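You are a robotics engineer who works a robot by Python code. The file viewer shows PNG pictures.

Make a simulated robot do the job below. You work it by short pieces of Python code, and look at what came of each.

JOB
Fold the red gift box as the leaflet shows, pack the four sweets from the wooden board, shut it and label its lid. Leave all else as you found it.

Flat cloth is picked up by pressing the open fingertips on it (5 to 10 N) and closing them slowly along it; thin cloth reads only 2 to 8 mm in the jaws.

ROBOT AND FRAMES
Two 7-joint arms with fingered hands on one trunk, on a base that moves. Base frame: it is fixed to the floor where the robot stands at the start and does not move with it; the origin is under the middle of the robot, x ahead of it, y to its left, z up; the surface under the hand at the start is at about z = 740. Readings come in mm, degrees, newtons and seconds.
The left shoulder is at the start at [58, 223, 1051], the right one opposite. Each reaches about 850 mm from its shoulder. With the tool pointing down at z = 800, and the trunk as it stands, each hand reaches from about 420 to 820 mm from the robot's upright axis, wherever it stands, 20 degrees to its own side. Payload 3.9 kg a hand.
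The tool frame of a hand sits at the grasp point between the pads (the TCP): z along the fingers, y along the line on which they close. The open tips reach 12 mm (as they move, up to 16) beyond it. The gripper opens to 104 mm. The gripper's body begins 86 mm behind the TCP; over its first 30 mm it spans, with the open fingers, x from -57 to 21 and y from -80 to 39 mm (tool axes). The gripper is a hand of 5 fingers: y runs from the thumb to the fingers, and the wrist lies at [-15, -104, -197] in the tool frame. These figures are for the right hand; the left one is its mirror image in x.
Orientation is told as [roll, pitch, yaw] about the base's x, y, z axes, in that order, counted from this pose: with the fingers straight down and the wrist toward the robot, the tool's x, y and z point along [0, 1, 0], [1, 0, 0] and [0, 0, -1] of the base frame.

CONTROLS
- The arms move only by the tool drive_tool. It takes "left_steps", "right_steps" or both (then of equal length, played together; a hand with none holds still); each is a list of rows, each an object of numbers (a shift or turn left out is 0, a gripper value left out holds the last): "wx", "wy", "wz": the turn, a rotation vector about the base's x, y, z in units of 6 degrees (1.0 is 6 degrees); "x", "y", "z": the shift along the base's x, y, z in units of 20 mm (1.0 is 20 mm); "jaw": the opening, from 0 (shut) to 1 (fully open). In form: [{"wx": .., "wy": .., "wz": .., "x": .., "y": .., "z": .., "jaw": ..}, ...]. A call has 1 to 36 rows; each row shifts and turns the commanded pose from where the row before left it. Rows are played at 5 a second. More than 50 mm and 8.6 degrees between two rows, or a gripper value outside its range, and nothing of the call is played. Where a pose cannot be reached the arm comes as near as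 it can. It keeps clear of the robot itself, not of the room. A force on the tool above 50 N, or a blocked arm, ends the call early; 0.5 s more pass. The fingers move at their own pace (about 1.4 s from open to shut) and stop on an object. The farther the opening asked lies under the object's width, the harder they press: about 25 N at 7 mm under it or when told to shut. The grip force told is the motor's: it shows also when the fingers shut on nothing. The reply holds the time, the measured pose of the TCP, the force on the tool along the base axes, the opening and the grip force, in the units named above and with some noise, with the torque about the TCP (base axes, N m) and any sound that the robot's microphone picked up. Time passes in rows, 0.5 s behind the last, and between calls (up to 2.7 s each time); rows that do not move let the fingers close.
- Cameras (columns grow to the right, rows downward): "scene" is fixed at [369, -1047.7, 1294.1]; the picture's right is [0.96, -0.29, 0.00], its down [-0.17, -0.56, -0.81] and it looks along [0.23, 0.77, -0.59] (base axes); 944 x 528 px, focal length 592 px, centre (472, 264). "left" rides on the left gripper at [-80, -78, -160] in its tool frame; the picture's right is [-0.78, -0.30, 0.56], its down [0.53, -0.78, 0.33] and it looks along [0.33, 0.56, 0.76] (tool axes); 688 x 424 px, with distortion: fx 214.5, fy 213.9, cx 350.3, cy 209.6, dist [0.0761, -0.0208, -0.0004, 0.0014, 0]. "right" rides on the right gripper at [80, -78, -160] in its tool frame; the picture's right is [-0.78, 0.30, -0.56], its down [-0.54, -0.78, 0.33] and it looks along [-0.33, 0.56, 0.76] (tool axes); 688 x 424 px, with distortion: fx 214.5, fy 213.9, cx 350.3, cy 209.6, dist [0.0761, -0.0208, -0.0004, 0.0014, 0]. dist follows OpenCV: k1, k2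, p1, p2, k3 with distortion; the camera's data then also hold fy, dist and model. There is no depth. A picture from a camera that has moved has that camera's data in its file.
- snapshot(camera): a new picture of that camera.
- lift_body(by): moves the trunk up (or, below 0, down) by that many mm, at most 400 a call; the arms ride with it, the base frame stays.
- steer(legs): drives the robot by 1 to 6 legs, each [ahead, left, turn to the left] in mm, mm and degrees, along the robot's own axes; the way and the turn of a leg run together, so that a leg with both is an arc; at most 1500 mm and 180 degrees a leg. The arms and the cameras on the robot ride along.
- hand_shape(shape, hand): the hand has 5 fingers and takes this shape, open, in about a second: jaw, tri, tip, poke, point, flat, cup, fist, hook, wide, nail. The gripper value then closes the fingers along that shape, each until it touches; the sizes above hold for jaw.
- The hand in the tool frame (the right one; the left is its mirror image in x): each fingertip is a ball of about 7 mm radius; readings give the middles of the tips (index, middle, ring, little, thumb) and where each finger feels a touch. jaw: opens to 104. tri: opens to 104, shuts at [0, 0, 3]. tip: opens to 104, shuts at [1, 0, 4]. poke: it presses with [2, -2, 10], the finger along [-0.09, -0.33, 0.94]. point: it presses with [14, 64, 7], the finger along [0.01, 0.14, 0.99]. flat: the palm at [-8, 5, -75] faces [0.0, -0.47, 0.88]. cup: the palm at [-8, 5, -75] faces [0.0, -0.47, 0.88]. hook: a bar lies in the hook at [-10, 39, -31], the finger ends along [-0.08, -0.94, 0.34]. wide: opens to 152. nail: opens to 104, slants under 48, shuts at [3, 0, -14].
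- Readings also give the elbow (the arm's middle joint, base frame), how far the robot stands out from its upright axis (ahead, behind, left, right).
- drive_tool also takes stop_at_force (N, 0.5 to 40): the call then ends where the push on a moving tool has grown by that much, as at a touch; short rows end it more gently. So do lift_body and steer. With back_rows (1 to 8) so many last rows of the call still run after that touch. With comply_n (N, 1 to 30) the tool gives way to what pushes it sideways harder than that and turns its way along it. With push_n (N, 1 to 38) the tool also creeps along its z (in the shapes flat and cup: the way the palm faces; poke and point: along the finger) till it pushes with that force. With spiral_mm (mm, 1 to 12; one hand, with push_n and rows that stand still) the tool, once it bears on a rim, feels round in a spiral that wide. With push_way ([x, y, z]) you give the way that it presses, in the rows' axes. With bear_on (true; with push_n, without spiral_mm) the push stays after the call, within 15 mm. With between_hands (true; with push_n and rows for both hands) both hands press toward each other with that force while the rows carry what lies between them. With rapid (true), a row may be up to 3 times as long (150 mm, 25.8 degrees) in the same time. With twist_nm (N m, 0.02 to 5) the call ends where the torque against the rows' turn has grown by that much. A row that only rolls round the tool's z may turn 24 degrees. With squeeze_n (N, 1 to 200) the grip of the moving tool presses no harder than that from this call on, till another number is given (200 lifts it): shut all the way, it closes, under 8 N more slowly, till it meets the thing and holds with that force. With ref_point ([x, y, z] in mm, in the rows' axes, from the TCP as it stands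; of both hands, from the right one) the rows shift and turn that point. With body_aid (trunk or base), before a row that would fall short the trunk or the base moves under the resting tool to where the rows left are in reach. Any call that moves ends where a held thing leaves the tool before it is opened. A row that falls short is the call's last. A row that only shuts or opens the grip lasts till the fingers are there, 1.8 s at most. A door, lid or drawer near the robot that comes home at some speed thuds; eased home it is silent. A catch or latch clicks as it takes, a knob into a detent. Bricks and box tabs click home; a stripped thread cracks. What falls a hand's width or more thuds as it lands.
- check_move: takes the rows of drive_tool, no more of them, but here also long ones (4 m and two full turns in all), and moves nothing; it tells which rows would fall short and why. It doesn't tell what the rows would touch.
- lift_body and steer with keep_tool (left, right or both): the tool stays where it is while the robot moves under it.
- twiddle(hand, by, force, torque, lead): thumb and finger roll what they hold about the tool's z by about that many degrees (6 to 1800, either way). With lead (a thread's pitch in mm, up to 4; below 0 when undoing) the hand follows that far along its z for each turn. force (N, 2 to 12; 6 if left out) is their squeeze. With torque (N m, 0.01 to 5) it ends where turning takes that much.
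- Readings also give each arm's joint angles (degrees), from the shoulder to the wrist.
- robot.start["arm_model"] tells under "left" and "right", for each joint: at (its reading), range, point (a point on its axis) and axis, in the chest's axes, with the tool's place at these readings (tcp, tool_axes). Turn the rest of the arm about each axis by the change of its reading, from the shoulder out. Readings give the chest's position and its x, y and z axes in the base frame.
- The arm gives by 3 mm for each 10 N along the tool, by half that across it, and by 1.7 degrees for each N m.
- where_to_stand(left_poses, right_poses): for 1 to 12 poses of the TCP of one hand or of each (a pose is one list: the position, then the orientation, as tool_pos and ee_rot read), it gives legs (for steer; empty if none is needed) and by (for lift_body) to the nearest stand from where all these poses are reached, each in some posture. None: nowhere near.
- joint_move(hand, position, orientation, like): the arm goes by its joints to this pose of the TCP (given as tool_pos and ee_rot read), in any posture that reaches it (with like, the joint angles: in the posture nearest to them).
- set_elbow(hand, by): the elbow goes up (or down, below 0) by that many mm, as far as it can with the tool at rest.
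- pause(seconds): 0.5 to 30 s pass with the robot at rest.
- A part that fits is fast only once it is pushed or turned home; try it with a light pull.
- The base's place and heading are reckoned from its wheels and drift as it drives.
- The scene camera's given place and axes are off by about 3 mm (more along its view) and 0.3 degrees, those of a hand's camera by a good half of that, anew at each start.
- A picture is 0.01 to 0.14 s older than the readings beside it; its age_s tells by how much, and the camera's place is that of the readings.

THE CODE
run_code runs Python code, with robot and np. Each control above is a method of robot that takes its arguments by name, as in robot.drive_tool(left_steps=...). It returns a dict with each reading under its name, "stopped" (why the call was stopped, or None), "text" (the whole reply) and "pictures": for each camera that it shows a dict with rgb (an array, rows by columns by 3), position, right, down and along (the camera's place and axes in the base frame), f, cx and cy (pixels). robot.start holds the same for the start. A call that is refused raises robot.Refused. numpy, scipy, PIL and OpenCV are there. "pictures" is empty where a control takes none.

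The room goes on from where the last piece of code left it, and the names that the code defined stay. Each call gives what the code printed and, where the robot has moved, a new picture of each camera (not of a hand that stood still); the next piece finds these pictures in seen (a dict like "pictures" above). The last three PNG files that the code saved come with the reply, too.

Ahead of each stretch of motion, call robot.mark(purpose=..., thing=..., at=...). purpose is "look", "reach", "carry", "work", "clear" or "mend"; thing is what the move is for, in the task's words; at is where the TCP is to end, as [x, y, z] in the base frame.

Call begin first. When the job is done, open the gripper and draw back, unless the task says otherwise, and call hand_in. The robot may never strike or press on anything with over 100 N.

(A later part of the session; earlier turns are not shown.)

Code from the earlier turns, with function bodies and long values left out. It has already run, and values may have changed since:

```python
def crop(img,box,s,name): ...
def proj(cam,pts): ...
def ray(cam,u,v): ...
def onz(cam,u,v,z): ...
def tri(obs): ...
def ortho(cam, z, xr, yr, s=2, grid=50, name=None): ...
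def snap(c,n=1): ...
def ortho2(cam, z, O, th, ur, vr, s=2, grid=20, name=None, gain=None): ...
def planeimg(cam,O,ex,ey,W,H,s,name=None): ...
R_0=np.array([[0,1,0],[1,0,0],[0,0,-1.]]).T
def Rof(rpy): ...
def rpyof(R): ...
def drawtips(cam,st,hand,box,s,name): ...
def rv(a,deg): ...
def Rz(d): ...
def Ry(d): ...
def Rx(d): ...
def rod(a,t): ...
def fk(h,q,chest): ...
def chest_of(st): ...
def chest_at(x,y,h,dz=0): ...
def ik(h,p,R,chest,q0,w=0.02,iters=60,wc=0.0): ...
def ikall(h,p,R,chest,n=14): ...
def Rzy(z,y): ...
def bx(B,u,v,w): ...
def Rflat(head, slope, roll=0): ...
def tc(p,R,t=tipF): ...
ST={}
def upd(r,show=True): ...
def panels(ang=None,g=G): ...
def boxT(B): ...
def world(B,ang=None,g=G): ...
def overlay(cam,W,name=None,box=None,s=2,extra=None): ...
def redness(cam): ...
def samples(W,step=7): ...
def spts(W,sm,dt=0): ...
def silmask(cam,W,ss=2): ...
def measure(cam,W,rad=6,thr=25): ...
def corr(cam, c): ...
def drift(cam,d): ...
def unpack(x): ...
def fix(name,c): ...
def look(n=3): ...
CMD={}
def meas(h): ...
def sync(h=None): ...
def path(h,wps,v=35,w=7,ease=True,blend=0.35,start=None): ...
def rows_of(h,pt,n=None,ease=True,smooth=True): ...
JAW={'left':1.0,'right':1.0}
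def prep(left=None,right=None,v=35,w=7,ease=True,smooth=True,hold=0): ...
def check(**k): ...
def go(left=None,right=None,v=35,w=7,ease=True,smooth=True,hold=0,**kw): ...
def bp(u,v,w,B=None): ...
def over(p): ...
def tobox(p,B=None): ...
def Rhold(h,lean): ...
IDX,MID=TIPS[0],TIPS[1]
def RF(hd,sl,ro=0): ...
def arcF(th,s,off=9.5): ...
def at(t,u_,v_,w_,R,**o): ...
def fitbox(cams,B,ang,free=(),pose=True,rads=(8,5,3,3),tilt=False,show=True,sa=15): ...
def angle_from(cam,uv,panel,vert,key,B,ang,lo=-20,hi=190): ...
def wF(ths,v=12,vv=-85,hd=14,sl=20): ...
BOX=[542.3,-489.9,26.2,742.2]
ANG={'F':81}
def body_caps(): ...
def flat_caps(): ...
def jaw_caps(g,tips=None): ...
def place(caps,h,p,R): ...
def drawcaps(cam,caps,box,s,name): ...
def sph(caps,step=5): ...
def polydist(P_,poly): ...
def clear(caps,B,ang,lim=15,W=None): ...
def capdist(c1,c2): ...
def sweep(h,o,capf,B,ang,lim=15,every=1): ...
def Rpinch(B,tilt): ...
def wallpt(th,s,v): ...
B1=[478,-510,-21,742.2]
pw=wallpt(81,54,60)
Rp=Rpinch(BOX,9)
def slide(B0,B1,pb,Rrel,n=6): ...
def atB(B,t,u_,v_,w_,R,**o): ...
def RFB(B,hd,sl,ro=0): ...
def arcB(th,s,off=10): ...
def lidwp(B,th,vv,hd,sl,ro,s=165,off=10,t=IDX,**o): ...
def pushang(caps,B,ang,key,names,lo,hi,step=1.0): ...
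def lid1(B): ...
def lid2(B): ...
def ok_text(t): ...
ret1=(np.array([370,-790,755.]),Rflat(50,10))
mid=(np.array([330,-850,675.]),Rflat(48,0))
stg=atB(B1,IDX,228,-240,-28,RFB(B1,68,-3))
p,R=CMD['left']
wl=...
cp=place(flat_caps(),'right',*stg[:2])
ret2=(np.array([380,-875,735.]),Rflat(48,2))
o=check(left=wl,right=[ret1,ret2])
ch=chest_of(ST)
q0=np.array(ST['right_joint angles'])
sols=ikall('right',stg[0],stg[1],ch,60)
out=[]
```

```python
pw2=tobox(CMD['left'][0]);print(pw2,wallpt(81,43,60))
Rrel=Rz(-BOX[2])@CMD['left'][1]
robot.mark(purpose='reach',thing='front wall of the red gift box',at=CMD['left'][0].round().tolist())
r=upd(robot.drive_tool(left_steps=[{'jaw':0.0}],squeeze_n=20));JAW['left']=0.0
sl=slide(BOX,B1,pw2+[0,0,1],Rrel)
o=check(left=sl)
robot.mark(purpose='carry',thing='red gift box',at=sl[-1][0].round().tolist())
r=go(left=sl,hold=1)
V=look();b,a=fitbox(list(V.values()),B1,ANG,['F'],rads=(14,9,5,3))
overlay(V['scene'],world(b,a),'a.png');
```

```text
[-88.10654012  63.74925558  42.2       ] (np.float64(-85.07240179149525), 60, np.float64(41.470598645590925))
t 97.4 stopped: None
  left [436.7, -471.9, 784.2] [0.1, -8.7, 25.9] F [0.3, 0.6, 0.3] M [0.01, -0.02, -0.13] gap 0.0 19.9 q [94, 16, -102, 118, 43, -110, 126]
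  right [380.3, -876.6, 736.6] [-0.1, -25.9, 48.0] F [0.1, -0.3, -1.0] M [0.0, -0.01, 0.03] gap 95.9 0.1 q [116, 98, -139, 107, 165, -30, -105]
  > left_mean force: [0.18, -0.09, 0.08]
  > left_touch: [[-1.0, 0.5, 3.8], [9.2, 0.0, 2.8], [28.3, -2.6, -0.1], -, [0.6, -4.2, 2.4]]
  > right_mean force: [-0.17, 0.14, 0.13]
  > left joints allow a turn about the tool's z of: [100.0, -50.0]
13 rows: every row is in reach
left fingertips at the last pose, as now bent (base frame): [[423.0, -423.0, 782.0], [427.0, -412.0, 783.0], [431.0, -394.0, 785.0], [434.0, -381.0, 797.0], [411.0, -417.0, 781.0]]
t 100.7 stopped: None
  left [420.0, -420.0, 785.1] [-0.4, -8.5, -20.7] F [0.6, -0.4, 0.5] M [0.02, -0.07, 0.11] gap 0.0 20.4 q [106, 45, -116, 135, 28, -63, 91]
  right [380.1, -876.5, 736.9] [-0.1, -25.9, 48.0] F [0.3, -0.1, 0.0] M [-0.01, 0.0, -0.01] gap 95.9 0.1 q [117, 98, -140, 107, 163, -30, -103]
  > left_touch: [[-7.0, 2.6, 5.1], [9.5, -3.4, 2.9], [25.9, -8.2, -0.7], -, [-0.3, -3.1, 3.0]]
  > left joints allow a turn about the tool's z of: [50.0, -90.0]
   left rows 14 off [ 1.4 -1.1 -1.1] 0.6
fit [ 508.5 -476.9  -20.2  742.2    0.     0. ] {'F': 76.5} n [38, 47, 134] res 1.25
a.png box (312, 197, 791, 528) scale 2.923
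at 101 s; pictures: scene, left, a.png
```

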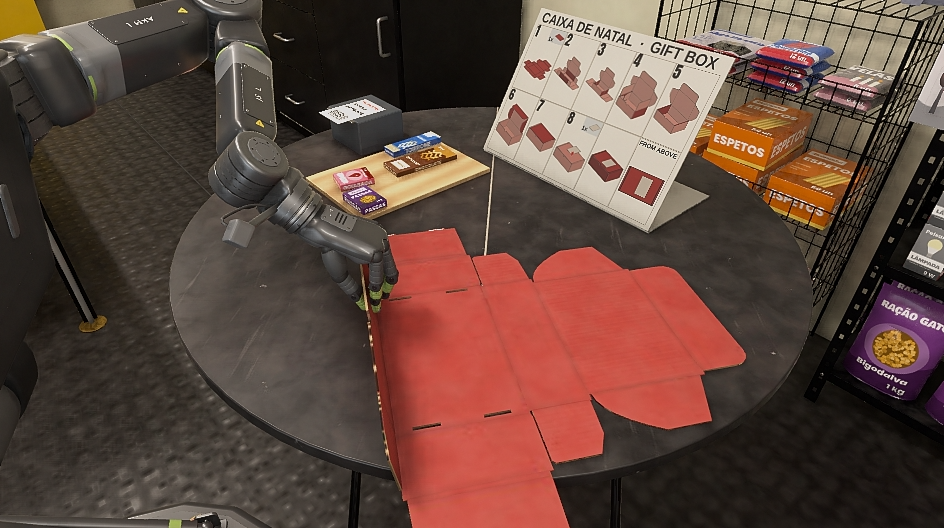

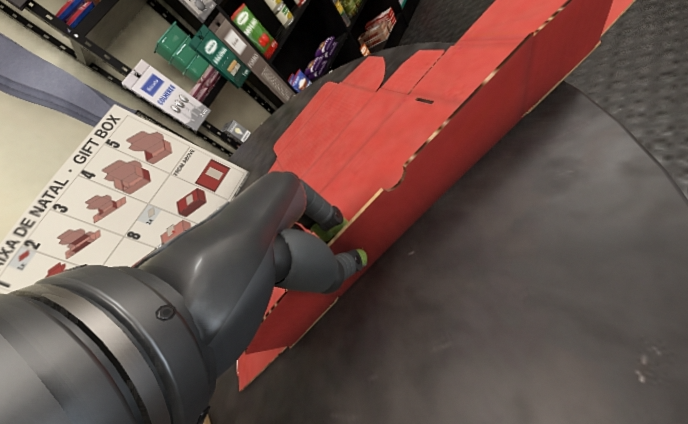

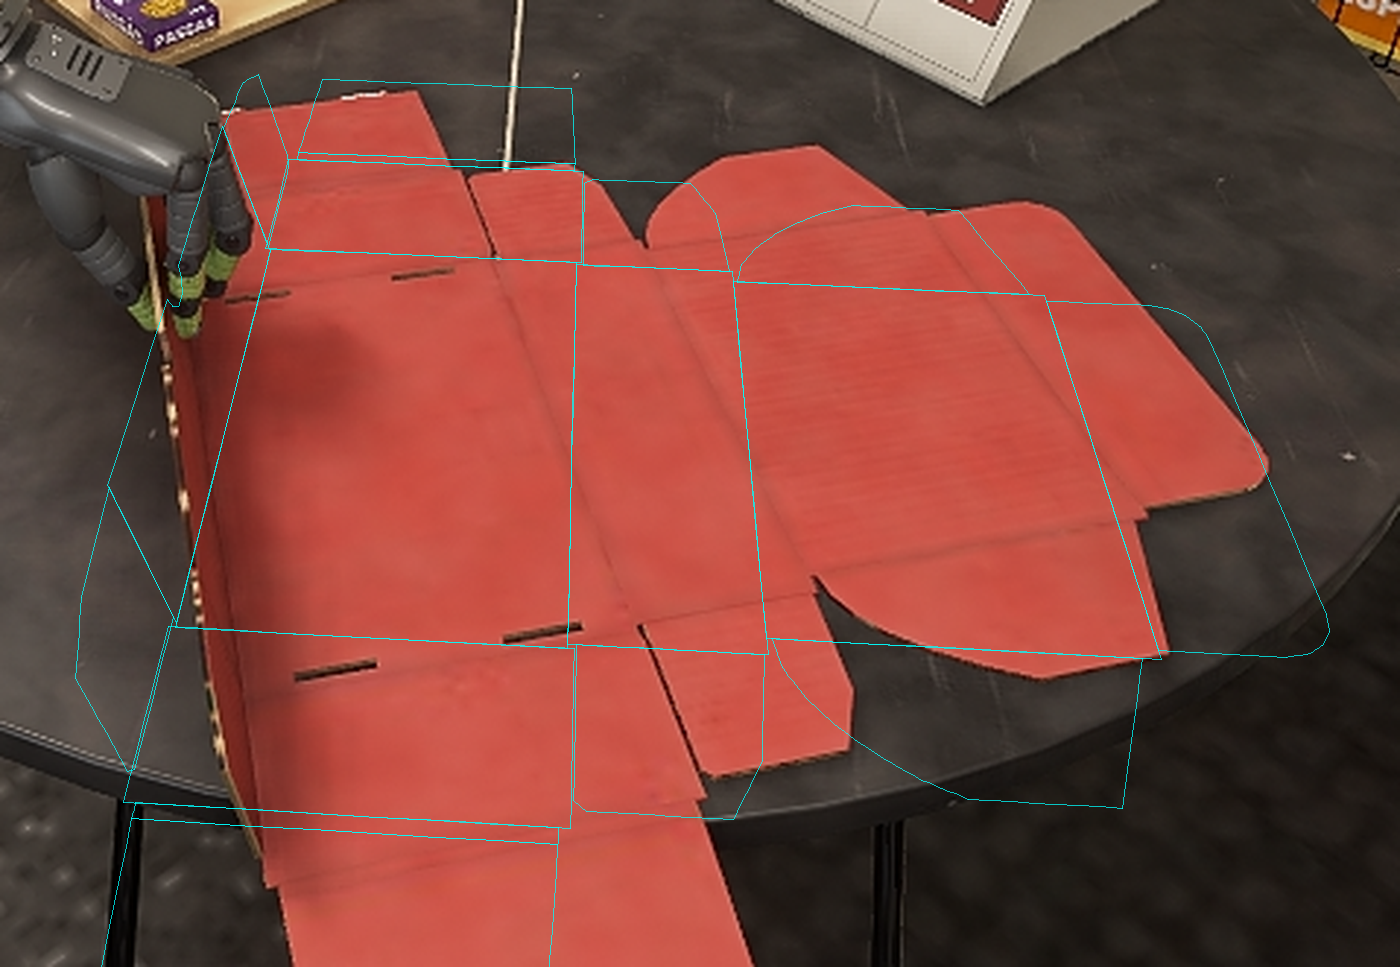

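```python
def pose_from(cam,picks,z=742.2):
    """picks: ((u,v) flat box coords, pixel)"""
    A=np.array([p[0] for p in picks],float);Q=np.array([onz(cam,*p[1],z)[:2] for p in picks]);a,q=A-A.mean(0),Q-Q.mean(0)
    th=np.arctan2((a[:,0]*q[:,1]-a[:,1]*q[:,0]).sum(),(a*q).sum());c=Q.mean(0)-Rz(np.degrees(th))[:2,:2]@A.mean(0);return [c[0],c[1],np.degrees(th),z]
f=lambda u,v:(312+u/2.923,197+v/2.923)
b=pose_from(V['scene'],[((73.5,286),f(417,91)),((280,-181),f(1168,652)),((81,-203),f(705,798)),((-81,-203),f(268,887))]);print(b)
b,a=fitbox(list(V.values()),b,ANG,['F'])
overlay(V['scene'],world(b,a),'a.png');print(tobox(meas('left')[0],b))
```

```text
[np.float64(498.03430908764346), np.float64(-490.4399658813493), np.float64(-3.4346104701561666), 742.2]
fit [ 497.7 -490.7   -3.5  742.2    0.     0. ] {'F': 80.1} n [236, 215, 218] res 0.51
a.png box (332, 202, 770, 528) scale 3.196
[-81.8388673   65.91986731  42.1       ]
at 101 s; pictures: a.png
```

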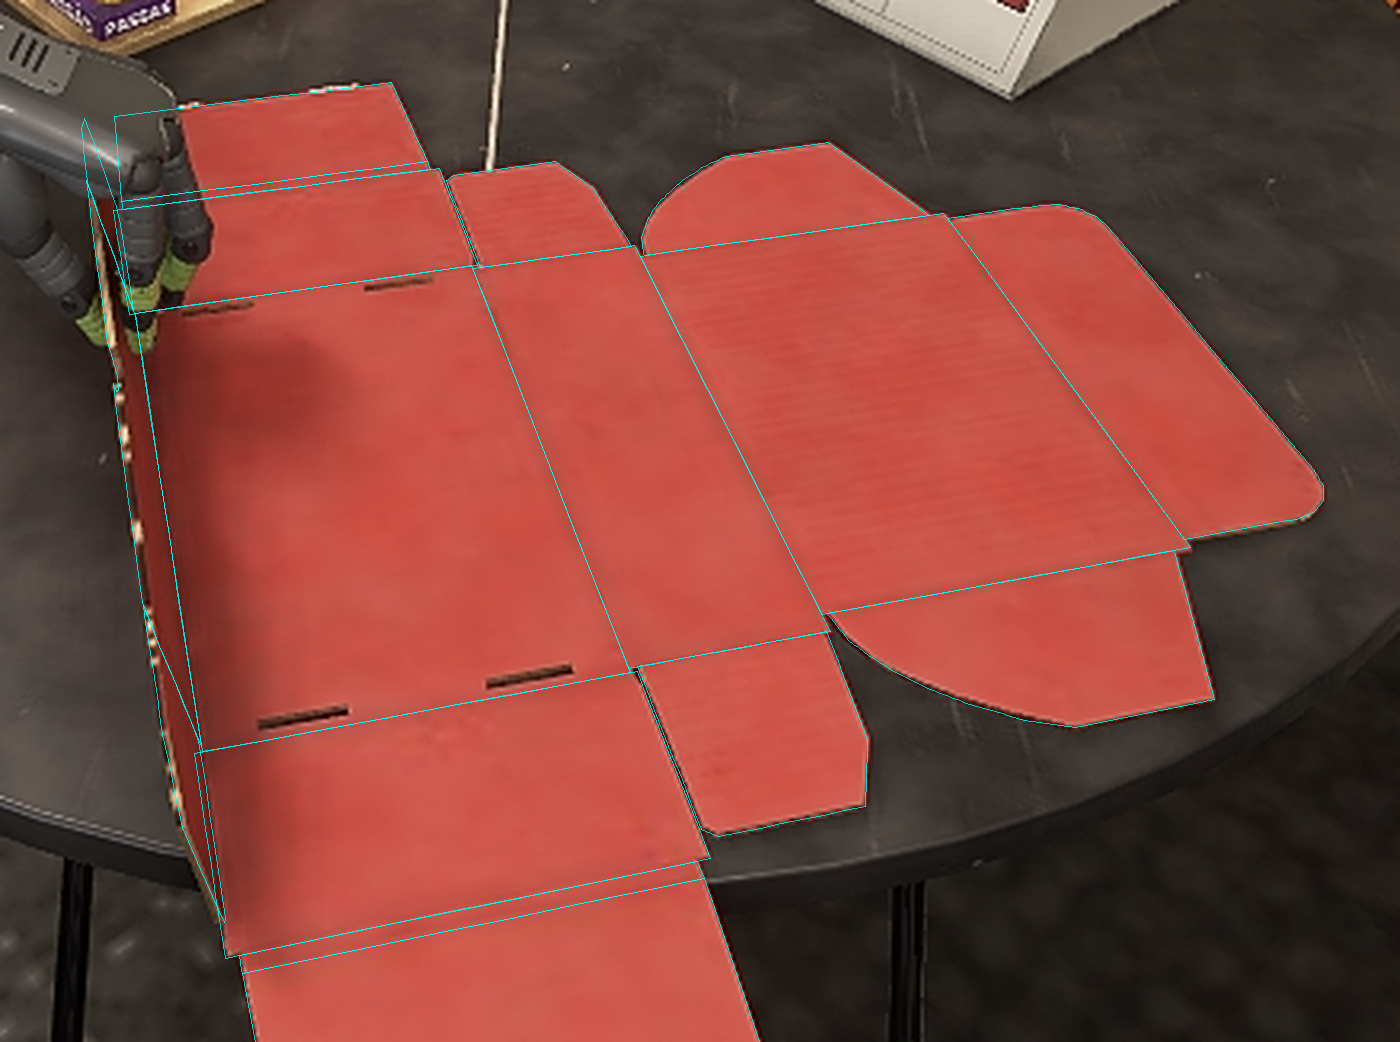

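```python
BOX=list(b[:4])
p,R=CMD['left'];tg=bp(-82,66,42.5,B1)
robot.mark(purpose='carry',thing='red gift box',at=tg.round().tolist())
r=go(left=[(tg,Rz(-18)@R,dict(w=4))],hold=1)
V=look()
best=None
for h in(-17,-21,-25):
    c=bp(-82,66,0,B1)-Rz(h)@[-82,66,0];b,a=fitbox(list(V.values()),[c[0],c[1],h,742.2],ANG,[],rads=(10,6,3))
b,a=fitbox(list(V.values()),B1,ANG,['F'],rads=(12,8,5,3))
overlay(V['scene'],world(b,a),'a.png');
```

```text
t 102.5 stopped: None
  left [426.8, -420.2, 785.2] [-0.4, -8.6, -38.8] F [0.8, 0.3, -0.3] M [0.0, -0.02, 0.14] gap 0.0 19.6 q [110, 50, -120, 130, 34, -41, 70]
  right [380.0, -876.6, 736.8] [-0.1, -25.9, 48.0] F [-0.5, 0.3, 0.0] M [-0.04, 0.01, 0.0] gap 95.9 0.0 q [117, 98, -140, 107, 163, -30, -104]
  > left_touch: [[-6.0, 2.1, 4.6], [9.3, -2.3, 2.7], [25.1, -8.3, -1.6], -, [1.1, -2.9, 3.7]]
  > left joints allow a turn about the tool's z of: [30.0, -120.0]
   left rows 7 off [ 1.7 -1.2 -0.3] 0.5
fit [ 480.2 -510.   -20.9  742.2    0.     0. ] {} n [232, 217, 255] res 0.51
fit [ 480.2 -510.   -20.9  742.2    0.     0. ] {} n [234, 216, 245] res 0.51
fit [ 480.3 -510.   -20.9  742.2    0.     0. ] {} n [235, 215, 241] res 0.52
fit [ 480.1 -510.   -20.9  742.2    0.     0. ] {'F': 81.5} n [230, 216, 251] res 0.53
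a.png box (286, 211, 790, 528) scale 2.778
at 103 s; pictures: scene, left, a.png
```

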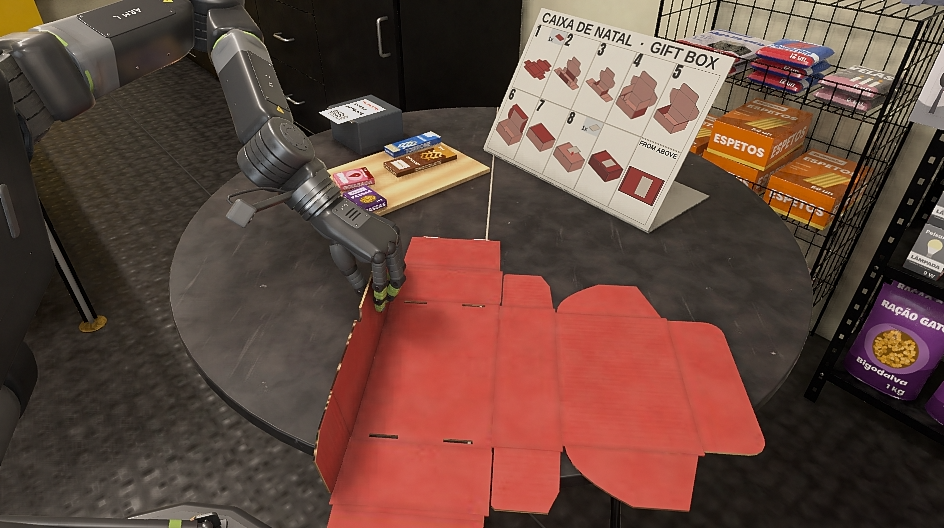

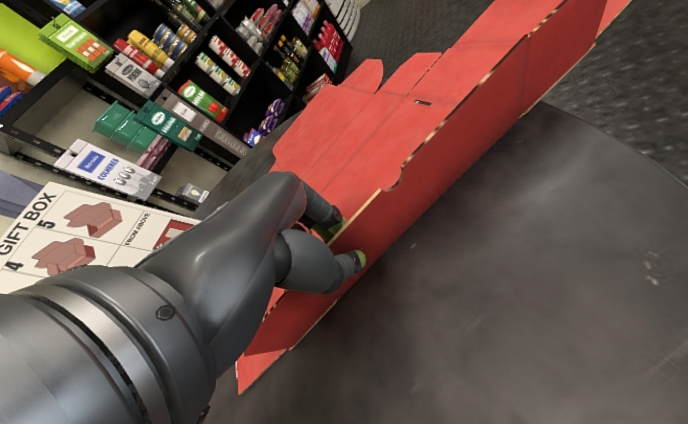

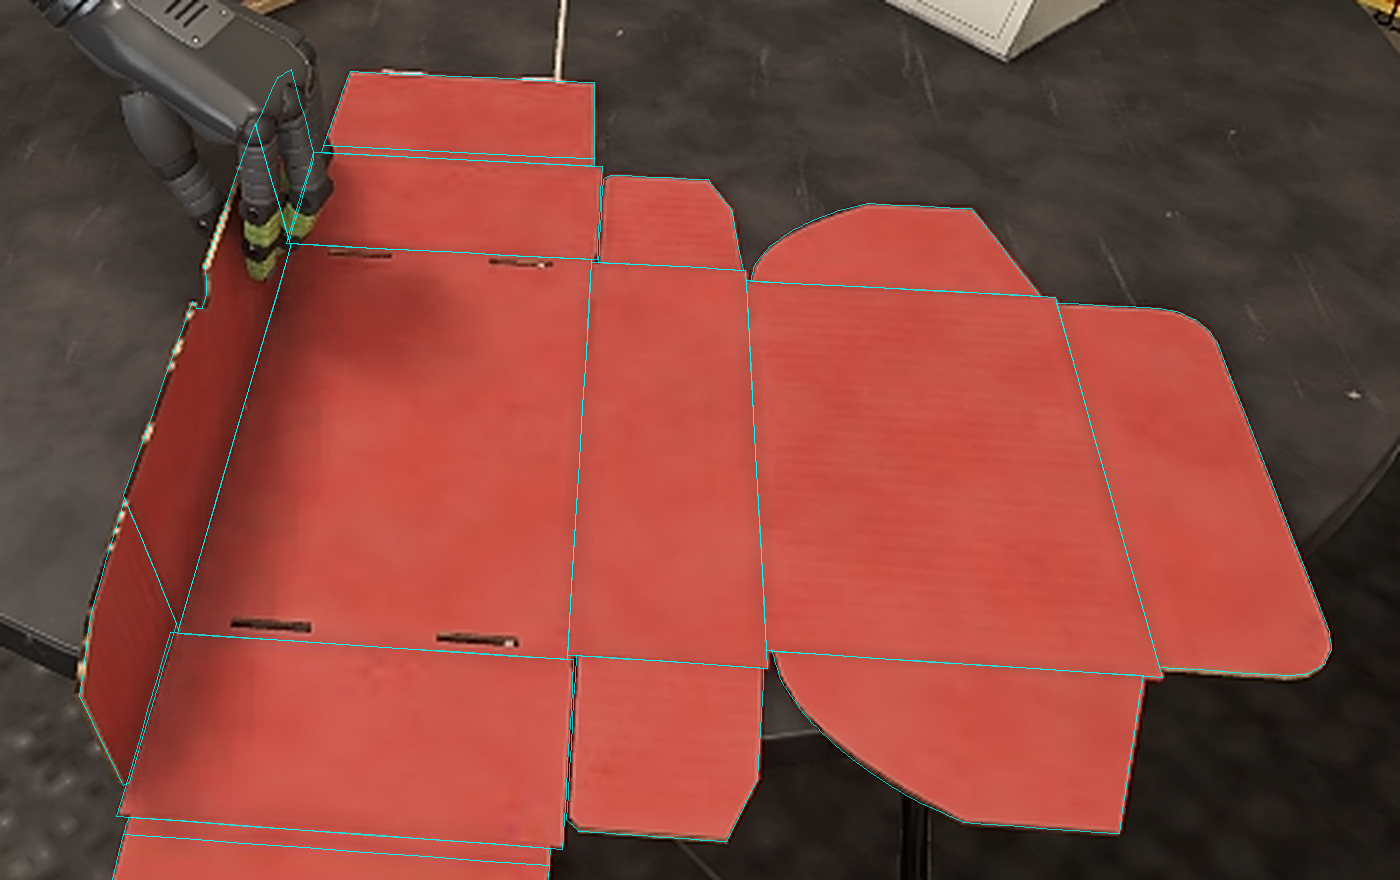

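```python
BOX=[480.2,-510,-20.9,742.2];B1=list(BOX);ANG={'F':81.3}
print('rim',over(onz(V['scene'],286+790/2.778,211+733/2.778,740)),over(onz(V['scene'],286+1350/2.778,211+505/2.778,740)))
stg=atB(B1,IDX,228,-240,-24,RFB(B1,68,-3))
ch=chest_of(ST);q0=np.array(ST['right_joint angles'])
q1,e1,e2,pts=ik('right',stg[0],stg[1],ch,[52,54,-64,54,162,-46,-106]);print(q1.round(),e1,e2,pts[3].round())
for t in np.linspace(0,1,9):
    p,R,pts,_=fk('right',q0+(q1-q0)*t,ch);print((p+R@MID).round(),clear(place(flat_caps(),'right',p,R),BOX,ANG,60))
q=q1
for wp in lid1(B1)+lid2(B1):
    q,e1,e2,pts=ik('right',wp[0],wp[1],ch,q);print(q.round(),round(e1,1),pts[3].round())
p,R=CMD['left'];Rh=Rhold(BOX[2],0)
wl=[(p,R,dict(jaw=.3,n=2)),(p+[0,0,62],Rz(-5)@R,dict(jaw=.45,v=25)),(bp(-10,40,100),Rz(18)@Rh,dict(jaw=.8,w=8)),(bp(10,25,45),Rh,dict(jaw=1,v=25)),(bp(10,25,12),Rh,dict(v=14))]
o=check(left=wl);sweep('left',o,jaw_caps,BOX,ANG,12,1)
```

```text
rim 1.3 2.5
[  47.   53.  -52.   55.  150.  -47. -101.] 0.2523108228177818 0.04298682587330084 [ 177. -986.  888.]
[ 445. -818.  801.] {'iR': (50, 'M')}
[ 474. -838.  800.] {'iR': (54, 'I')}
[ 506. -844.  802.] {}
[ 539. -841.  804.] {}
[ 570. -831.  802.] {}
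[ 596. -820.  795.] {}
[ 617. -813.  780.] {'dR': (55, 'M')}
[ 630. -813.  756.] {'dR': (40, 'M')}
[ 633. -823.  719.] {'dR': (51, 'M')}
[ 51.  42. -50.  51. 139. -45. -95.] 0.1 [ 216. -944.  868.]
[ 56.  40. -47.  45. 133. -56. -93.] 0.0 [ 237. -936.  881.]
[ 68.  32. -47.  25. 128. -76. -97.] 0.1 [ 289. -898.  912.]
[ 72.  33. -47.  27. 125. -85. -87.] 0.0 [ 296. -902.  930.]
[ 68.  41. -45.  48. 127. -86. -68.] 0.0 [ 264. -940.  925.]
[ 66.  42. -43.  51. 126. -86. -64.] 0.0 [ 258. -944.  922.]
[ 61.  46. -42.  63. 132. -90. -44.] 0.0 [ 233. -963.  914.]
[ 57.  49. -42.  73. 138. -92. -25.] 0.0 [ 217. -973.  908.]
[ 52.  48. -40.  84. 135. -86. -23.] 0.0 [ 204. -972.  893.]
[ 48.  50. -39.  95. 128. -78. -26.] 0.0 [ 188. -977.  885.]
[ 44.  51. -38. 101. 123. -73. -29.] 0.0 [ 174. -981.  878.]
17 rows: every row is in reach
left fingertips at the last pose, as now bent (base frame): [[492.0, -495.0, 749.0], [507.0, -497.0, 751.0], [526.0, -497.0, 756.0], [538.0, -507.0, 766.0], [502.0, -483.0, 751.0]]
0 [-84, 65, 42] {'F': (-4, 'I')}
1 [-84, 65, 42] {'F': (0, 'I')}
2 [-84, 65, 45] {'F': (7, 'T')}
3 [-84, 65, 56] {'F': (10, 'T')}
4 [-84, 65, 78] {'F': (10, 'T')}
5 [-82, 65, 97] {}
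6 [-73, 62, 103] {}
7 [-62, 58, 103] {'F': (9, 'T')}
8 [-50, 54, 102] {}
9 [-38, 50, 102] {}
10 [-27, 46, 101] {}
11 [-16, 42, 98] {}
12 [-6, 37, 86] {}
13 [2, 31, 67] {}
14 [8, 26, 48] {}
15 [10, 25, 33] {}
16 [10, 25, 20] {'floor': (7, 'T'), 'table': (10, 'T')}
17 [10, 25, 12] {'floor': (-1, 'T'), 'table': (2, 'T')}
at 103 s; pictures: scene
```

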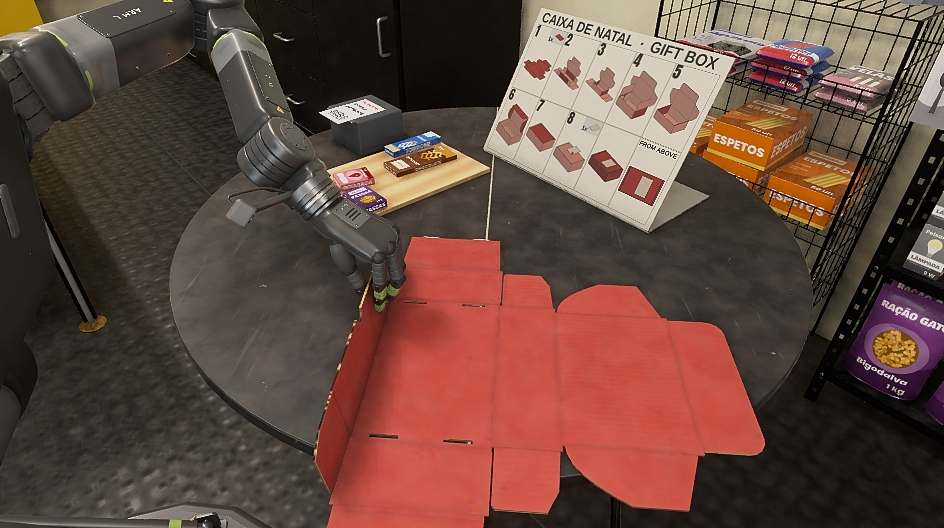

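```python
wl=[(p,R,dict(jaw=.3,n=2)),(p+[0,0,66],Rz(-5)@R,dict(jaw=.45,v=25)),(bp(-10,40,104),Rz(18)@Rh,dict(jaw=.8,w=8)),(bp(10,25,45),Rh,dict(jaw=1,v=25)),(bp(10,25,12),Rh,dict(v=14))]
robot.mark(purpose='reach',thing='floor of the red gift box',at=bp(10,25,10).round().tolist())
r=go(left=wl,squeeze_n=200)
robot.mark(purpose='work',thing='floor of the red gift box',at=bp(10,25,10).round().tolist())
r=upd(robot.drive_tool(left_steps=[{'x':0}]*4,push_n=13,bear_on=True));sync('left')
robot.mark(purpose='reach',thing='back wall and lid of the red gift box',at=stg[0].round().tolist())
r=upd(robot.joint_move(hand='right',position=stg[0].round(1).tolist(),orientation=rpyof(stg[1]).round(2).tolist(),like=q1.round(1).tolist()));sync('right')
V=look();b,a=fitbox(list(V.values()),BOX,ANG,['F']);BOX=list(b[:4]);B1=list(BOX)
def lid1(B): return [lidwp(B,-5,-158,70,-3,0,v=18),lidwp(B,6,-156,74,-3,0,v=8,w=3),lidwp(B,18,-150,82,-3,3,v=10,w=4),lidwp(B,36,-148,89,-3,10,v=14,w=4),lidwp(B,57,-148,94,-2,20,v=14,w=4)]
o=check(right=lid1(B1));sweep('right',o,lambda g:flat_caps(),BOX,{'F':81,'Bk':100},25,2)
```

```text
t 107.2 stopped: None
  left [500.7, -491.2, 754.7] [-0.2, -1.1, -110.4] F [0.0, -0.6, 0.5] M [-0.01, 0.03, -0.02] gap 97.7 0.1 q [95, 24, -101, 74, 127, -61, -74]
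  right [380.3, -876.6, 736.5] [-0.1, -25.8, 48.0] F [0.7, -0.9, -0.6] M [0.0, 0.0, 0.02] gap 95.9 0.0 q [118, 98, -141, 107, 164, -30, -105]
  > left joints allow a turn about the tool's z of: [110.0, -40.0]
   left rows 17 off [ 2.2 -1.  -0.3] 0.6
t 108.7 stopped: None
  left [500.1, -491.7, 752.3] [0.3, -1.8, -110.8] F [0.2, 3.0, 13.5] M [-0.41, 0.07, -0.06] gap 97.1 0.0 q [94, 23, -100, 73, 127, -61, -75]
  right [378.6, -876.3, 736.1] [-0.2, -25.9, 48.0] F [-0.4, 0.1, -0.2] M [0.01, -0.02, 0.0] gap 95.9 0.1 q [118, 98, -142, 107, 165, -30, -105]
  > left_mean force: [0.01, 1.93, 10.39]
  > left_touch: [-, [9.1, 61.8, 10.2], -, -, [0.1, -60.7, 7.2]]
  > right_mean force: [-0.15, -0.12, 0.16]
  > left joints allow a turn about the tool's z of: [110.0, -40.0]
t 112.2 stopped: None
  left [500.5, -491.3, 751.7] [0.1, -2.4, -110.8] F [-0.5, 4.5, 11.7] M [-0.67, 0.15, -0.11] gap 99.6 0.0 q [94, 24, -100, 73, 127, -61, -75]
  right [567.9, -874.6, 648.0] [0.2, -31.0, 47.2] F [-0.4, 0.7, -0.5] M [0.02, -0.02, -0.01] gap 95.9 0.1 q [45, 52, -48, 55, 146, -48, -99]
  > left_touch: [-, [8.9, 61.9, 11.3], -, -, [0.6, -63.9, 6.1]]
fit [ 475.7 -512.8  -23.3  742.2    0.     0. ] {'F': 81.3} n [244, 89, 38] res 0.42
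21 rows: every row is in reach
right fingertips at the last pose, as now bent (base frame): [[582.0, -718.0, 876.0], [606.0, -714.0, 868.0], [623.0, -730.0, 861.0], [632.0, -761.0, 850.0], [542.0, -752.0, 885.0]]
0 [228, -296, -95] {}
2 [229, -269, -95] {}
4 [230, -236, -95] {}
6 [232, -227, -83] {}
8 [235, -226, -68] {}
10 [237, -223, -50] {}
12 [236, -220, -30] {}
14 [227, -218, -5] {}
16 [214, -217, 19] {}
18 [195, -218, 38] {}
20 [176, -219, 57] {}
21 [170, -219, 63] {}
at 112 s; pictures: scene, right, left
```

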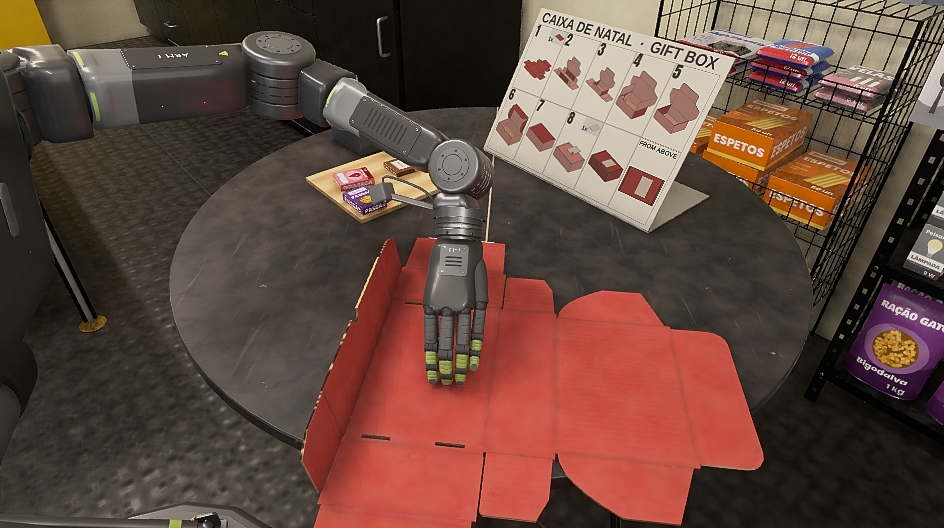

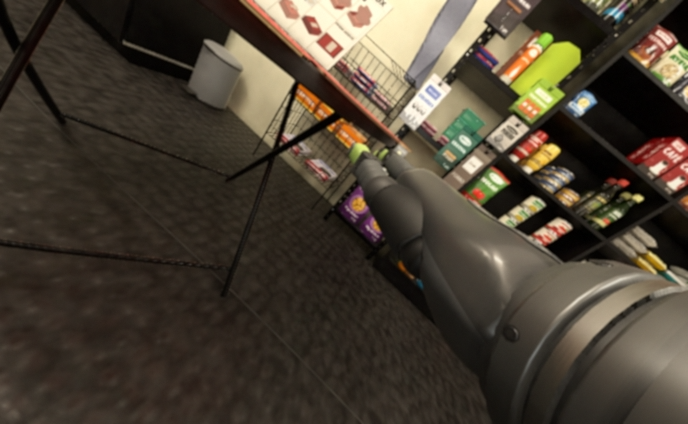

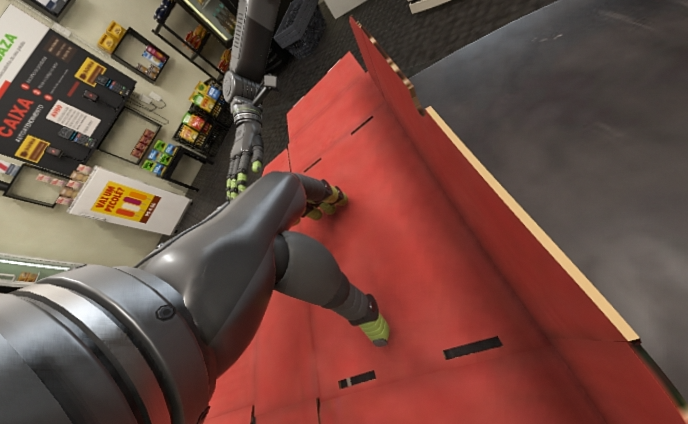

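```python
wp=lid1(B1)
robot.mark(purpose='work',thing='back wall of the red gift box',at=wp[-1][0].round().tolist())
r=go(right=wp,hold=2)
V=look();b,a=fitbox(list(V.values()),BOX,{'F':81.3,'Bk':52,'lid':3,'dR':3},['Bk','lid','dR'],rads=(12,8,5,3))
overlay(V['scene'],world(b,a),'a.png');
```

```text
t 117.2 stopped: None
  left [500.5, -491.3, 751.3] [0.1, -2.4, -110.8] F [-0.3, 5.3, 12.8] M [-0.67, 0.17, -0.08] gap 98.8 0.1 q [94, 24, -100, 73, 127, -61, -75]
  right [547.7, -781.1, 805.7] [23.0, -28.3, 59.6] F [1.1, -1.9, -0.2] M [0.05, 0.1, -0.13] gap 0.0 0.0 q [67, 50, -56, 59, 138, -76, -67]
  > left_mean force: [-0.14, 4.7, 12.71]
  > left_touch: [-, [8.7, 62.2, 11.4], -, -, [0.2, -63.3, 5.7]]
  > right_mean force: [0.87, -1.16, -1.17]
  > right_touch: [[16.6, 102.9, -27.9], -, -, -, -]
  > right joints allow a turn about the tool's z of: [210.0, -40.0]
   right rows 23 off [1.9 0.  0.1] 0.5
fit [ 475.6 -512.7  -23.2  742.2    0.     0. ] {'Bk': 50.2, 'lid': 8.8, 'dR': 7.7} n [235, 123, 236] res 0.59
a.png box (269, 136, 709, 528) scale 2.806
at 117 s; pictures: scene, right, a.png
```

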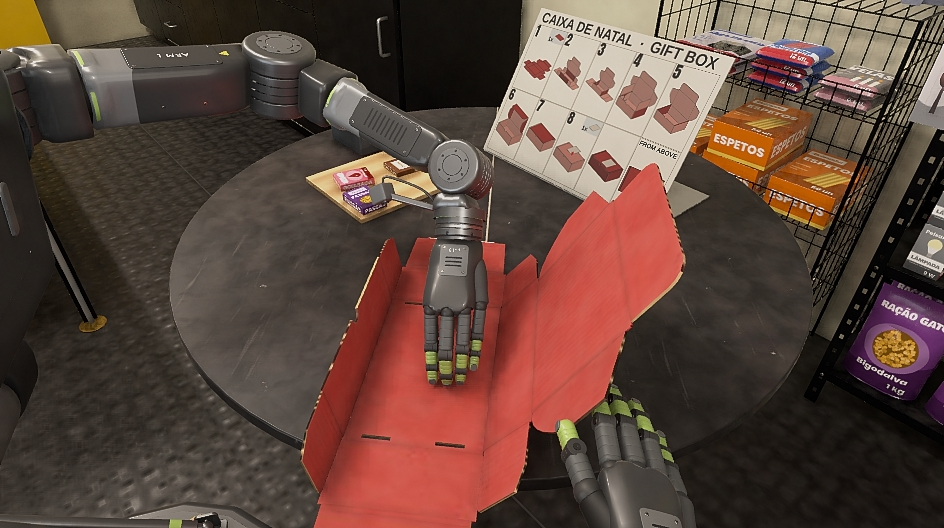

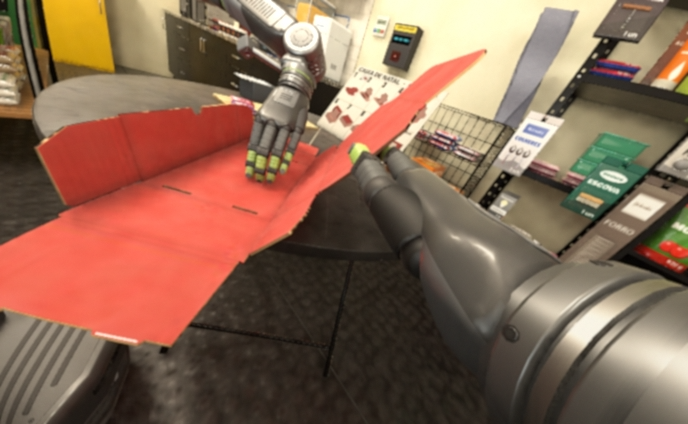

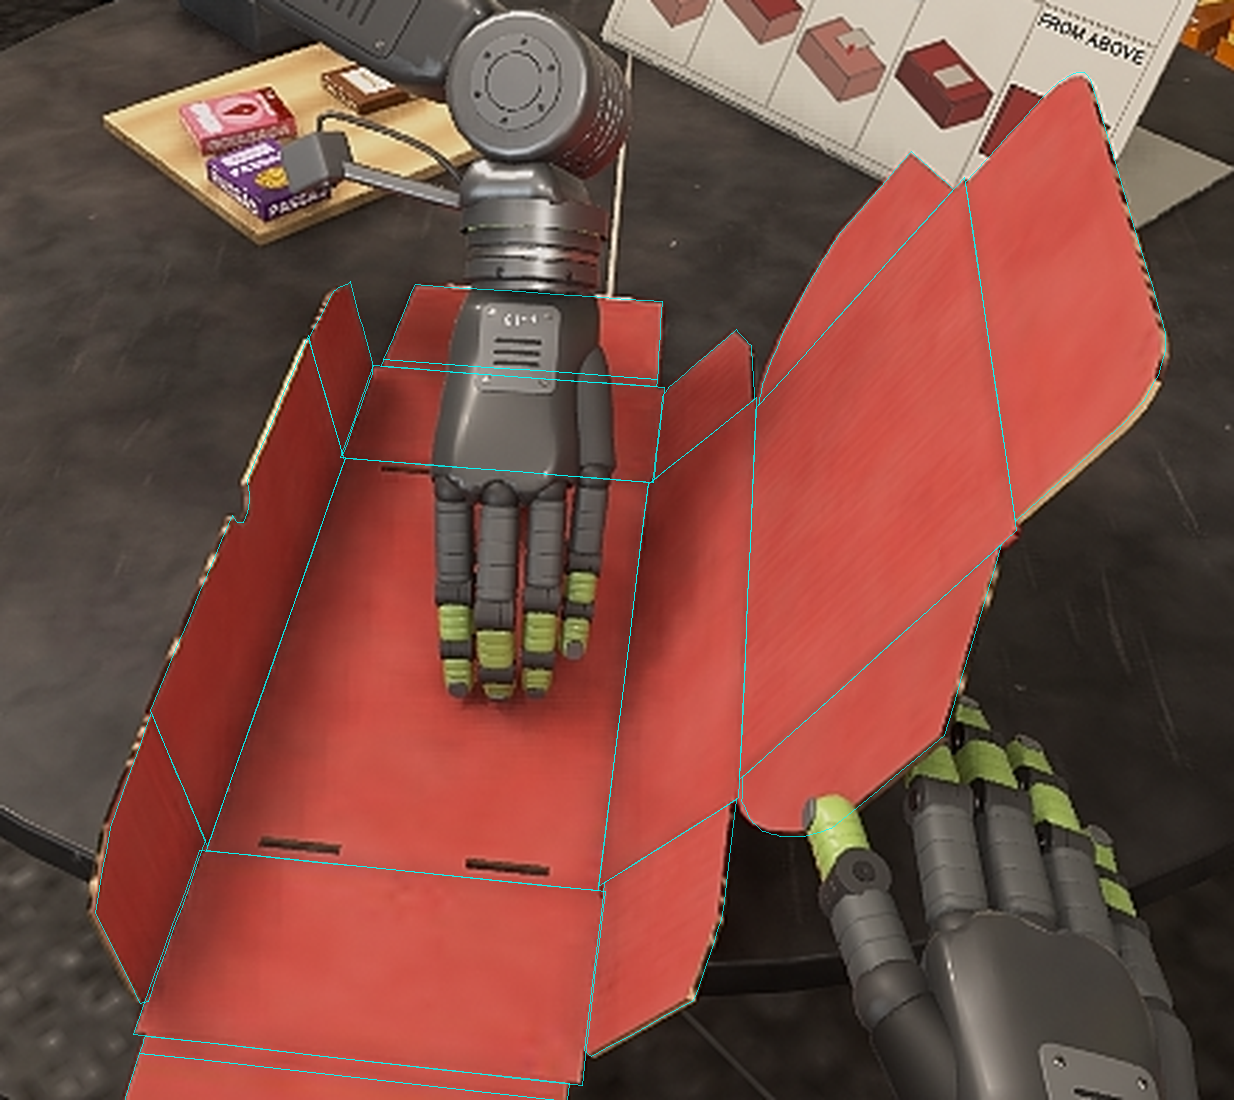

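```python
def unpress(h):
    p,R=meas(h);F=ST.get(h+'_mean force',ST[h+'_wrist_force']);CMD[h]=(p-np.array([0,0,0.73*max(F[2],0)]),R)
back=[lidwp(B1,40,-148,90,-3,12,v=16,w=5),lidwp(B1,24,-149,85,-3,6,v=16,w=5)]
unpress('left');p,R=CMD['left']
Rs=Rz(BOX[2]-25)@R_0@Rx(-2)
wl=[(p+[0,0,35],R,dict(v=25)),(bp(0,140,45),Rz(-28)@Rs,dict(w=8)),(bp(0,248,35),Rs,dict(w=8)),(bp(0,248,13),Rs,dict(v=12))]
o=check(left=wl);sweep('left',o,jaw_caps,BOX,{'F':81,'Bk':22},15,2)
cl=place(jaw_caps(1),'left',bp(0,248,10),Rs)
for th in(90,110,125,138): print(th,clear(cl,BOX,{'F':81,'Bk':th,'lid':10},30))
def lid2(B): return [lidwp(B,42,-148,90,-3,12,v=20,w=6),lidwp(B,60,-148,94,-2,22,v=20,w=6),lidwp(B,80,-148,98,-2,40,v=16,w=6),lidwp(B,97,-140,102,0,58,s=172,v=16,w=6),lidwp(B,112,-110,104,0,56,s=172,v=14),lidwp(B,126,-90,104,2,46,s=170,v=12),lidwp(B,139,-85,104,3,40,s=168,v=10)]
o=check(right=back+lid2(B1))
for wp in lid2(B1)[-4:]:
    cp=place(flat_caps(),'right',wp[0],wp[1]);pa=pushang(cp,B1,{'F':81,'lid':9},'Bk',['Bk','lid','dR','eBR','tuck'],-15,150);print(pa,clear(cp,B1,{'F':81,'lid':9,'Bk':pa[0]}),capdist(cp,cl))
```

```text
13 rows: every row is in reach
left fingertips at the last pose, as now bent (base frame): [[607.0, -332.0, 756.0], [620.0, -321.0, 755.0], [632.0, -311.0, 759.0], [642.0, -297.0, 777.0], [530.0, -238.0, 759.0]]
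0 [14, 30, -1] {'floor': (-10, 'T'), 'table': (-9, 'T')}
2 [14, 34, 29] {}
4 [8, 76, 39] {}
6 [2, 124, 43] {}
8 [0, 177, 42] {}
10 [0, 231, 36] {}
12 [0, 248, 20] {'oL': (14, 'I'), 'sL': (11, 'I'), 'iL': (6, 'T'), 'table': (9, 'T')}
13 [0, 248, 13] {'oL': (9, 'I'), 'sL': (5, 'I'), 'iL': (-1, 'T'), 'table': (2, 'T')}
90 {'eBL': (23, 'Mp'), 'oL': (8, 'I'), 'sL': (3, 'I'), 'iL': (-4, 'T'), 'table': (-1, 'T')}
110 {'eBL': (15, 'Ip'), 'oL': (8, 'I'), 'sL': (3, 'I'), 'iL': (-4, 'T'), 'table': (-1, 'T')}
125 {'eBL': (11, 'Ip'), 'oL': (8, 'I'), 'sL': (3, 'I'), 'iL': (-4, 'T'), 'table': (-1, 'T')}
138 {'eBL': (12, 'I'), 'oL': (8, 'I'), 'sL': (3, 'I'), 'iL': (-4, 'T'), 'table': (-1, 'T')}
33 rows: every row is in reach
right fingertips at the last pose, as now bent (base frame): [[409.0, -574.0, 864.0], [426.0, -567.0, 846.0], [441.0, -579.0, 832.0], [450.0, -608.0, 817.0], [379.0, -614.0, 882.0]]
(np.float64(92.0), 'dR', 'I', [67, -140, 171]) {'lid': (10, 'M'), 'dR': (0, 'I')} (340, 'M', 'Ip')
(np.float64(107.0), 'lid', 'I', [23, -110, 162]) {'lid': (0, 'I'), 'dR': (0, 'I')} (307, 'M', 'Ip')
(np.float64(121.0), 'lid', 'M', [0, -75, 125]) {'lid': (-2, 'M'), 'dR': (7, 'I')} (281, 'M', 'cam')
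(np.float64(135.0), 'lid', 'M', [-27, -70, 101]) {'Bk': (11, 'L'), 'eBR': (15, 'L'), 'lid': (-2, 'M'), 'dR': (4, 'L')} (273, 'M', 'cam')
at 117 s; pictures: scene
```

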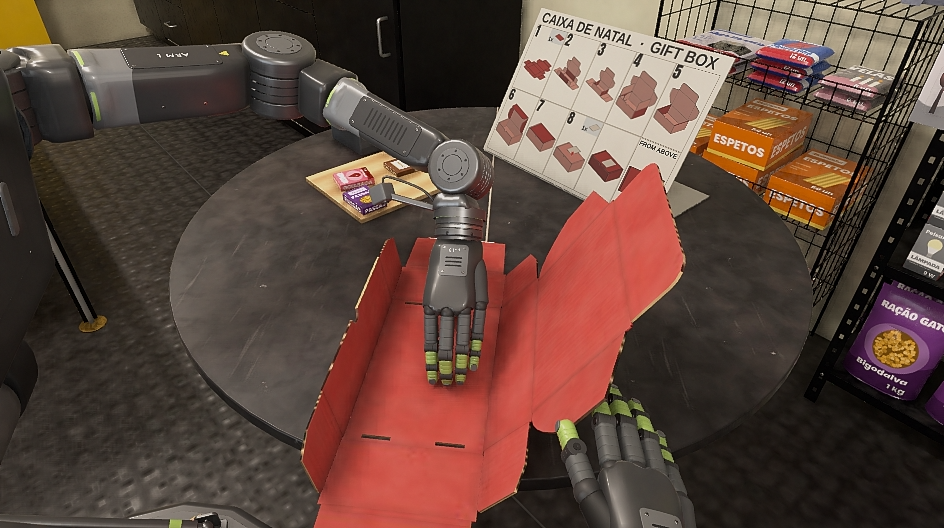

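```python
robot.mark(purpose='work',thing='back wall of the red gift box',at=back[-1][0].round().tolist())
r=go(right=back)
unpress('left');p,R=CMD['left']
wl=[(p+[0,0,35],R,dict(v=25)),(bp(0,140,45),Rz(-28)@Rs,dict(w=8)),(bp(0,249,35),Rs,dict(w=8)),(bp(0,249,13),Rs,dict(v=12))]
robot.mark(purpose='reach',thing='left side panel of the red gift box',at=bp(0,249,10).round().tolist())
r=go(left=wl)
robot.mark(purpose='work',thing='left side panel of the red gift box',at=bp(0,249,10).round().tolist())
r=upd(robot.drive_tool(left_steps=[{'x':0}]*5,push_n=14,bear_on=True));sync('left')
V=look();b,a=fitbox(list(V.values()),BOX,{'F':81.3,'Bk':22,'lid':3,'dR':3},['Bk','lid','dR'],rads=(12,8,5,3))
overlay(V['scene'],world(b,a),'a.png');
```

```text
t 119.4 stopped: None
  left [500.5, -491.3, 751.4] [0.2, -2.5, -110.9] F [0.4, 3.7, 12.1] M [-0.65, 0.18, -0.05] gap 98.9 0.0 q [94, 24, -100, 73, 127, -61, -75]
  right [606.3, -804.8, 729.9] [6.8, -31.2, 58.4] F [0.7, 0.8, -0.1] M [0.01, 0.03, 0.0] gap 0.0 0.1 q [62, 43, -51, 47, 134, -66, -86]
  > left_touch: [-, [9.0, 62.4, 11.4], -, -, [0.3, -62.6, 6.4]]
  > right_touch: [[14.4, 73.9, -52.7], -, -, -, -]
  > right joints allow a turn about the tool's z of: [40.0, -20.0]
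   right rows 8 off [3.2 0.3 1.2] 0.3
t 123.3 stopped: None
  left [573.4, -284.9, 758.6] [-0.5, -0.5, -48.2] F [0.0, -0.3, 0.2] M [-0.02, 0.02, 0.0] gap 99.5 0.1 q [105, 50, -115, 87, 110, -34, -24]
  right [605.8, -805.7, 728.4] [6.7, -31.1, 58.5] F [-0.5, 1.0, -0.4] M [0.03, 0.0, 0.01] gap 0.0 0.0 q [61, 44, -51, 48, 134, -65, -86]
  > right_touch: [[15.0, 72.8, -51.2], -, -, -, -]
  > left joints allow a turn about the tool's z of: [90.0, -10.0]
   left rows 13 off [-0.8 -0.8  2.6] 1.6
t 125.0 stopped: None
  left [573.9, -285.5, 753.1] [-0.1, -1.9, -48.2] F [-4.9, 2.8, 16.9] M [-0.4, -0.59, -0.03] gap 100.7 0.1 q [103, 51, -114, 86, 110, -32, -25]
  right [603.9, -805.6, 728.1] [6.8, -31.2, 58.5] F [-0.6, -0.5, -0.4] M [0.01, 0.02, -0.01] gap 0.0 0.1 q [62, 44, -51, 48, 134, -66, -86]
  > left_mean force: [-2.06, 1.31, 10.36]
  > left_touch: [-, [9.5, 59.6, 11.8], -, -, [0.3, -60.9, 7.8]]
  > right_mean force: [0.2, -0.04, -0.34]
  > left joints allow a turn about the tool's z of: [90.0, 0.0]
fit [ 473.  -508.3  -24.1  742.2    0.     0. ] {'Bk': 21.7, 'lid': 1.1, 'dR': 3.1} n [247, 94, 208] res 0.44
a.png box (261, 209, 794, 528) scale 2.627
at 125 s; pictures: scene, right, left, a.png
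```

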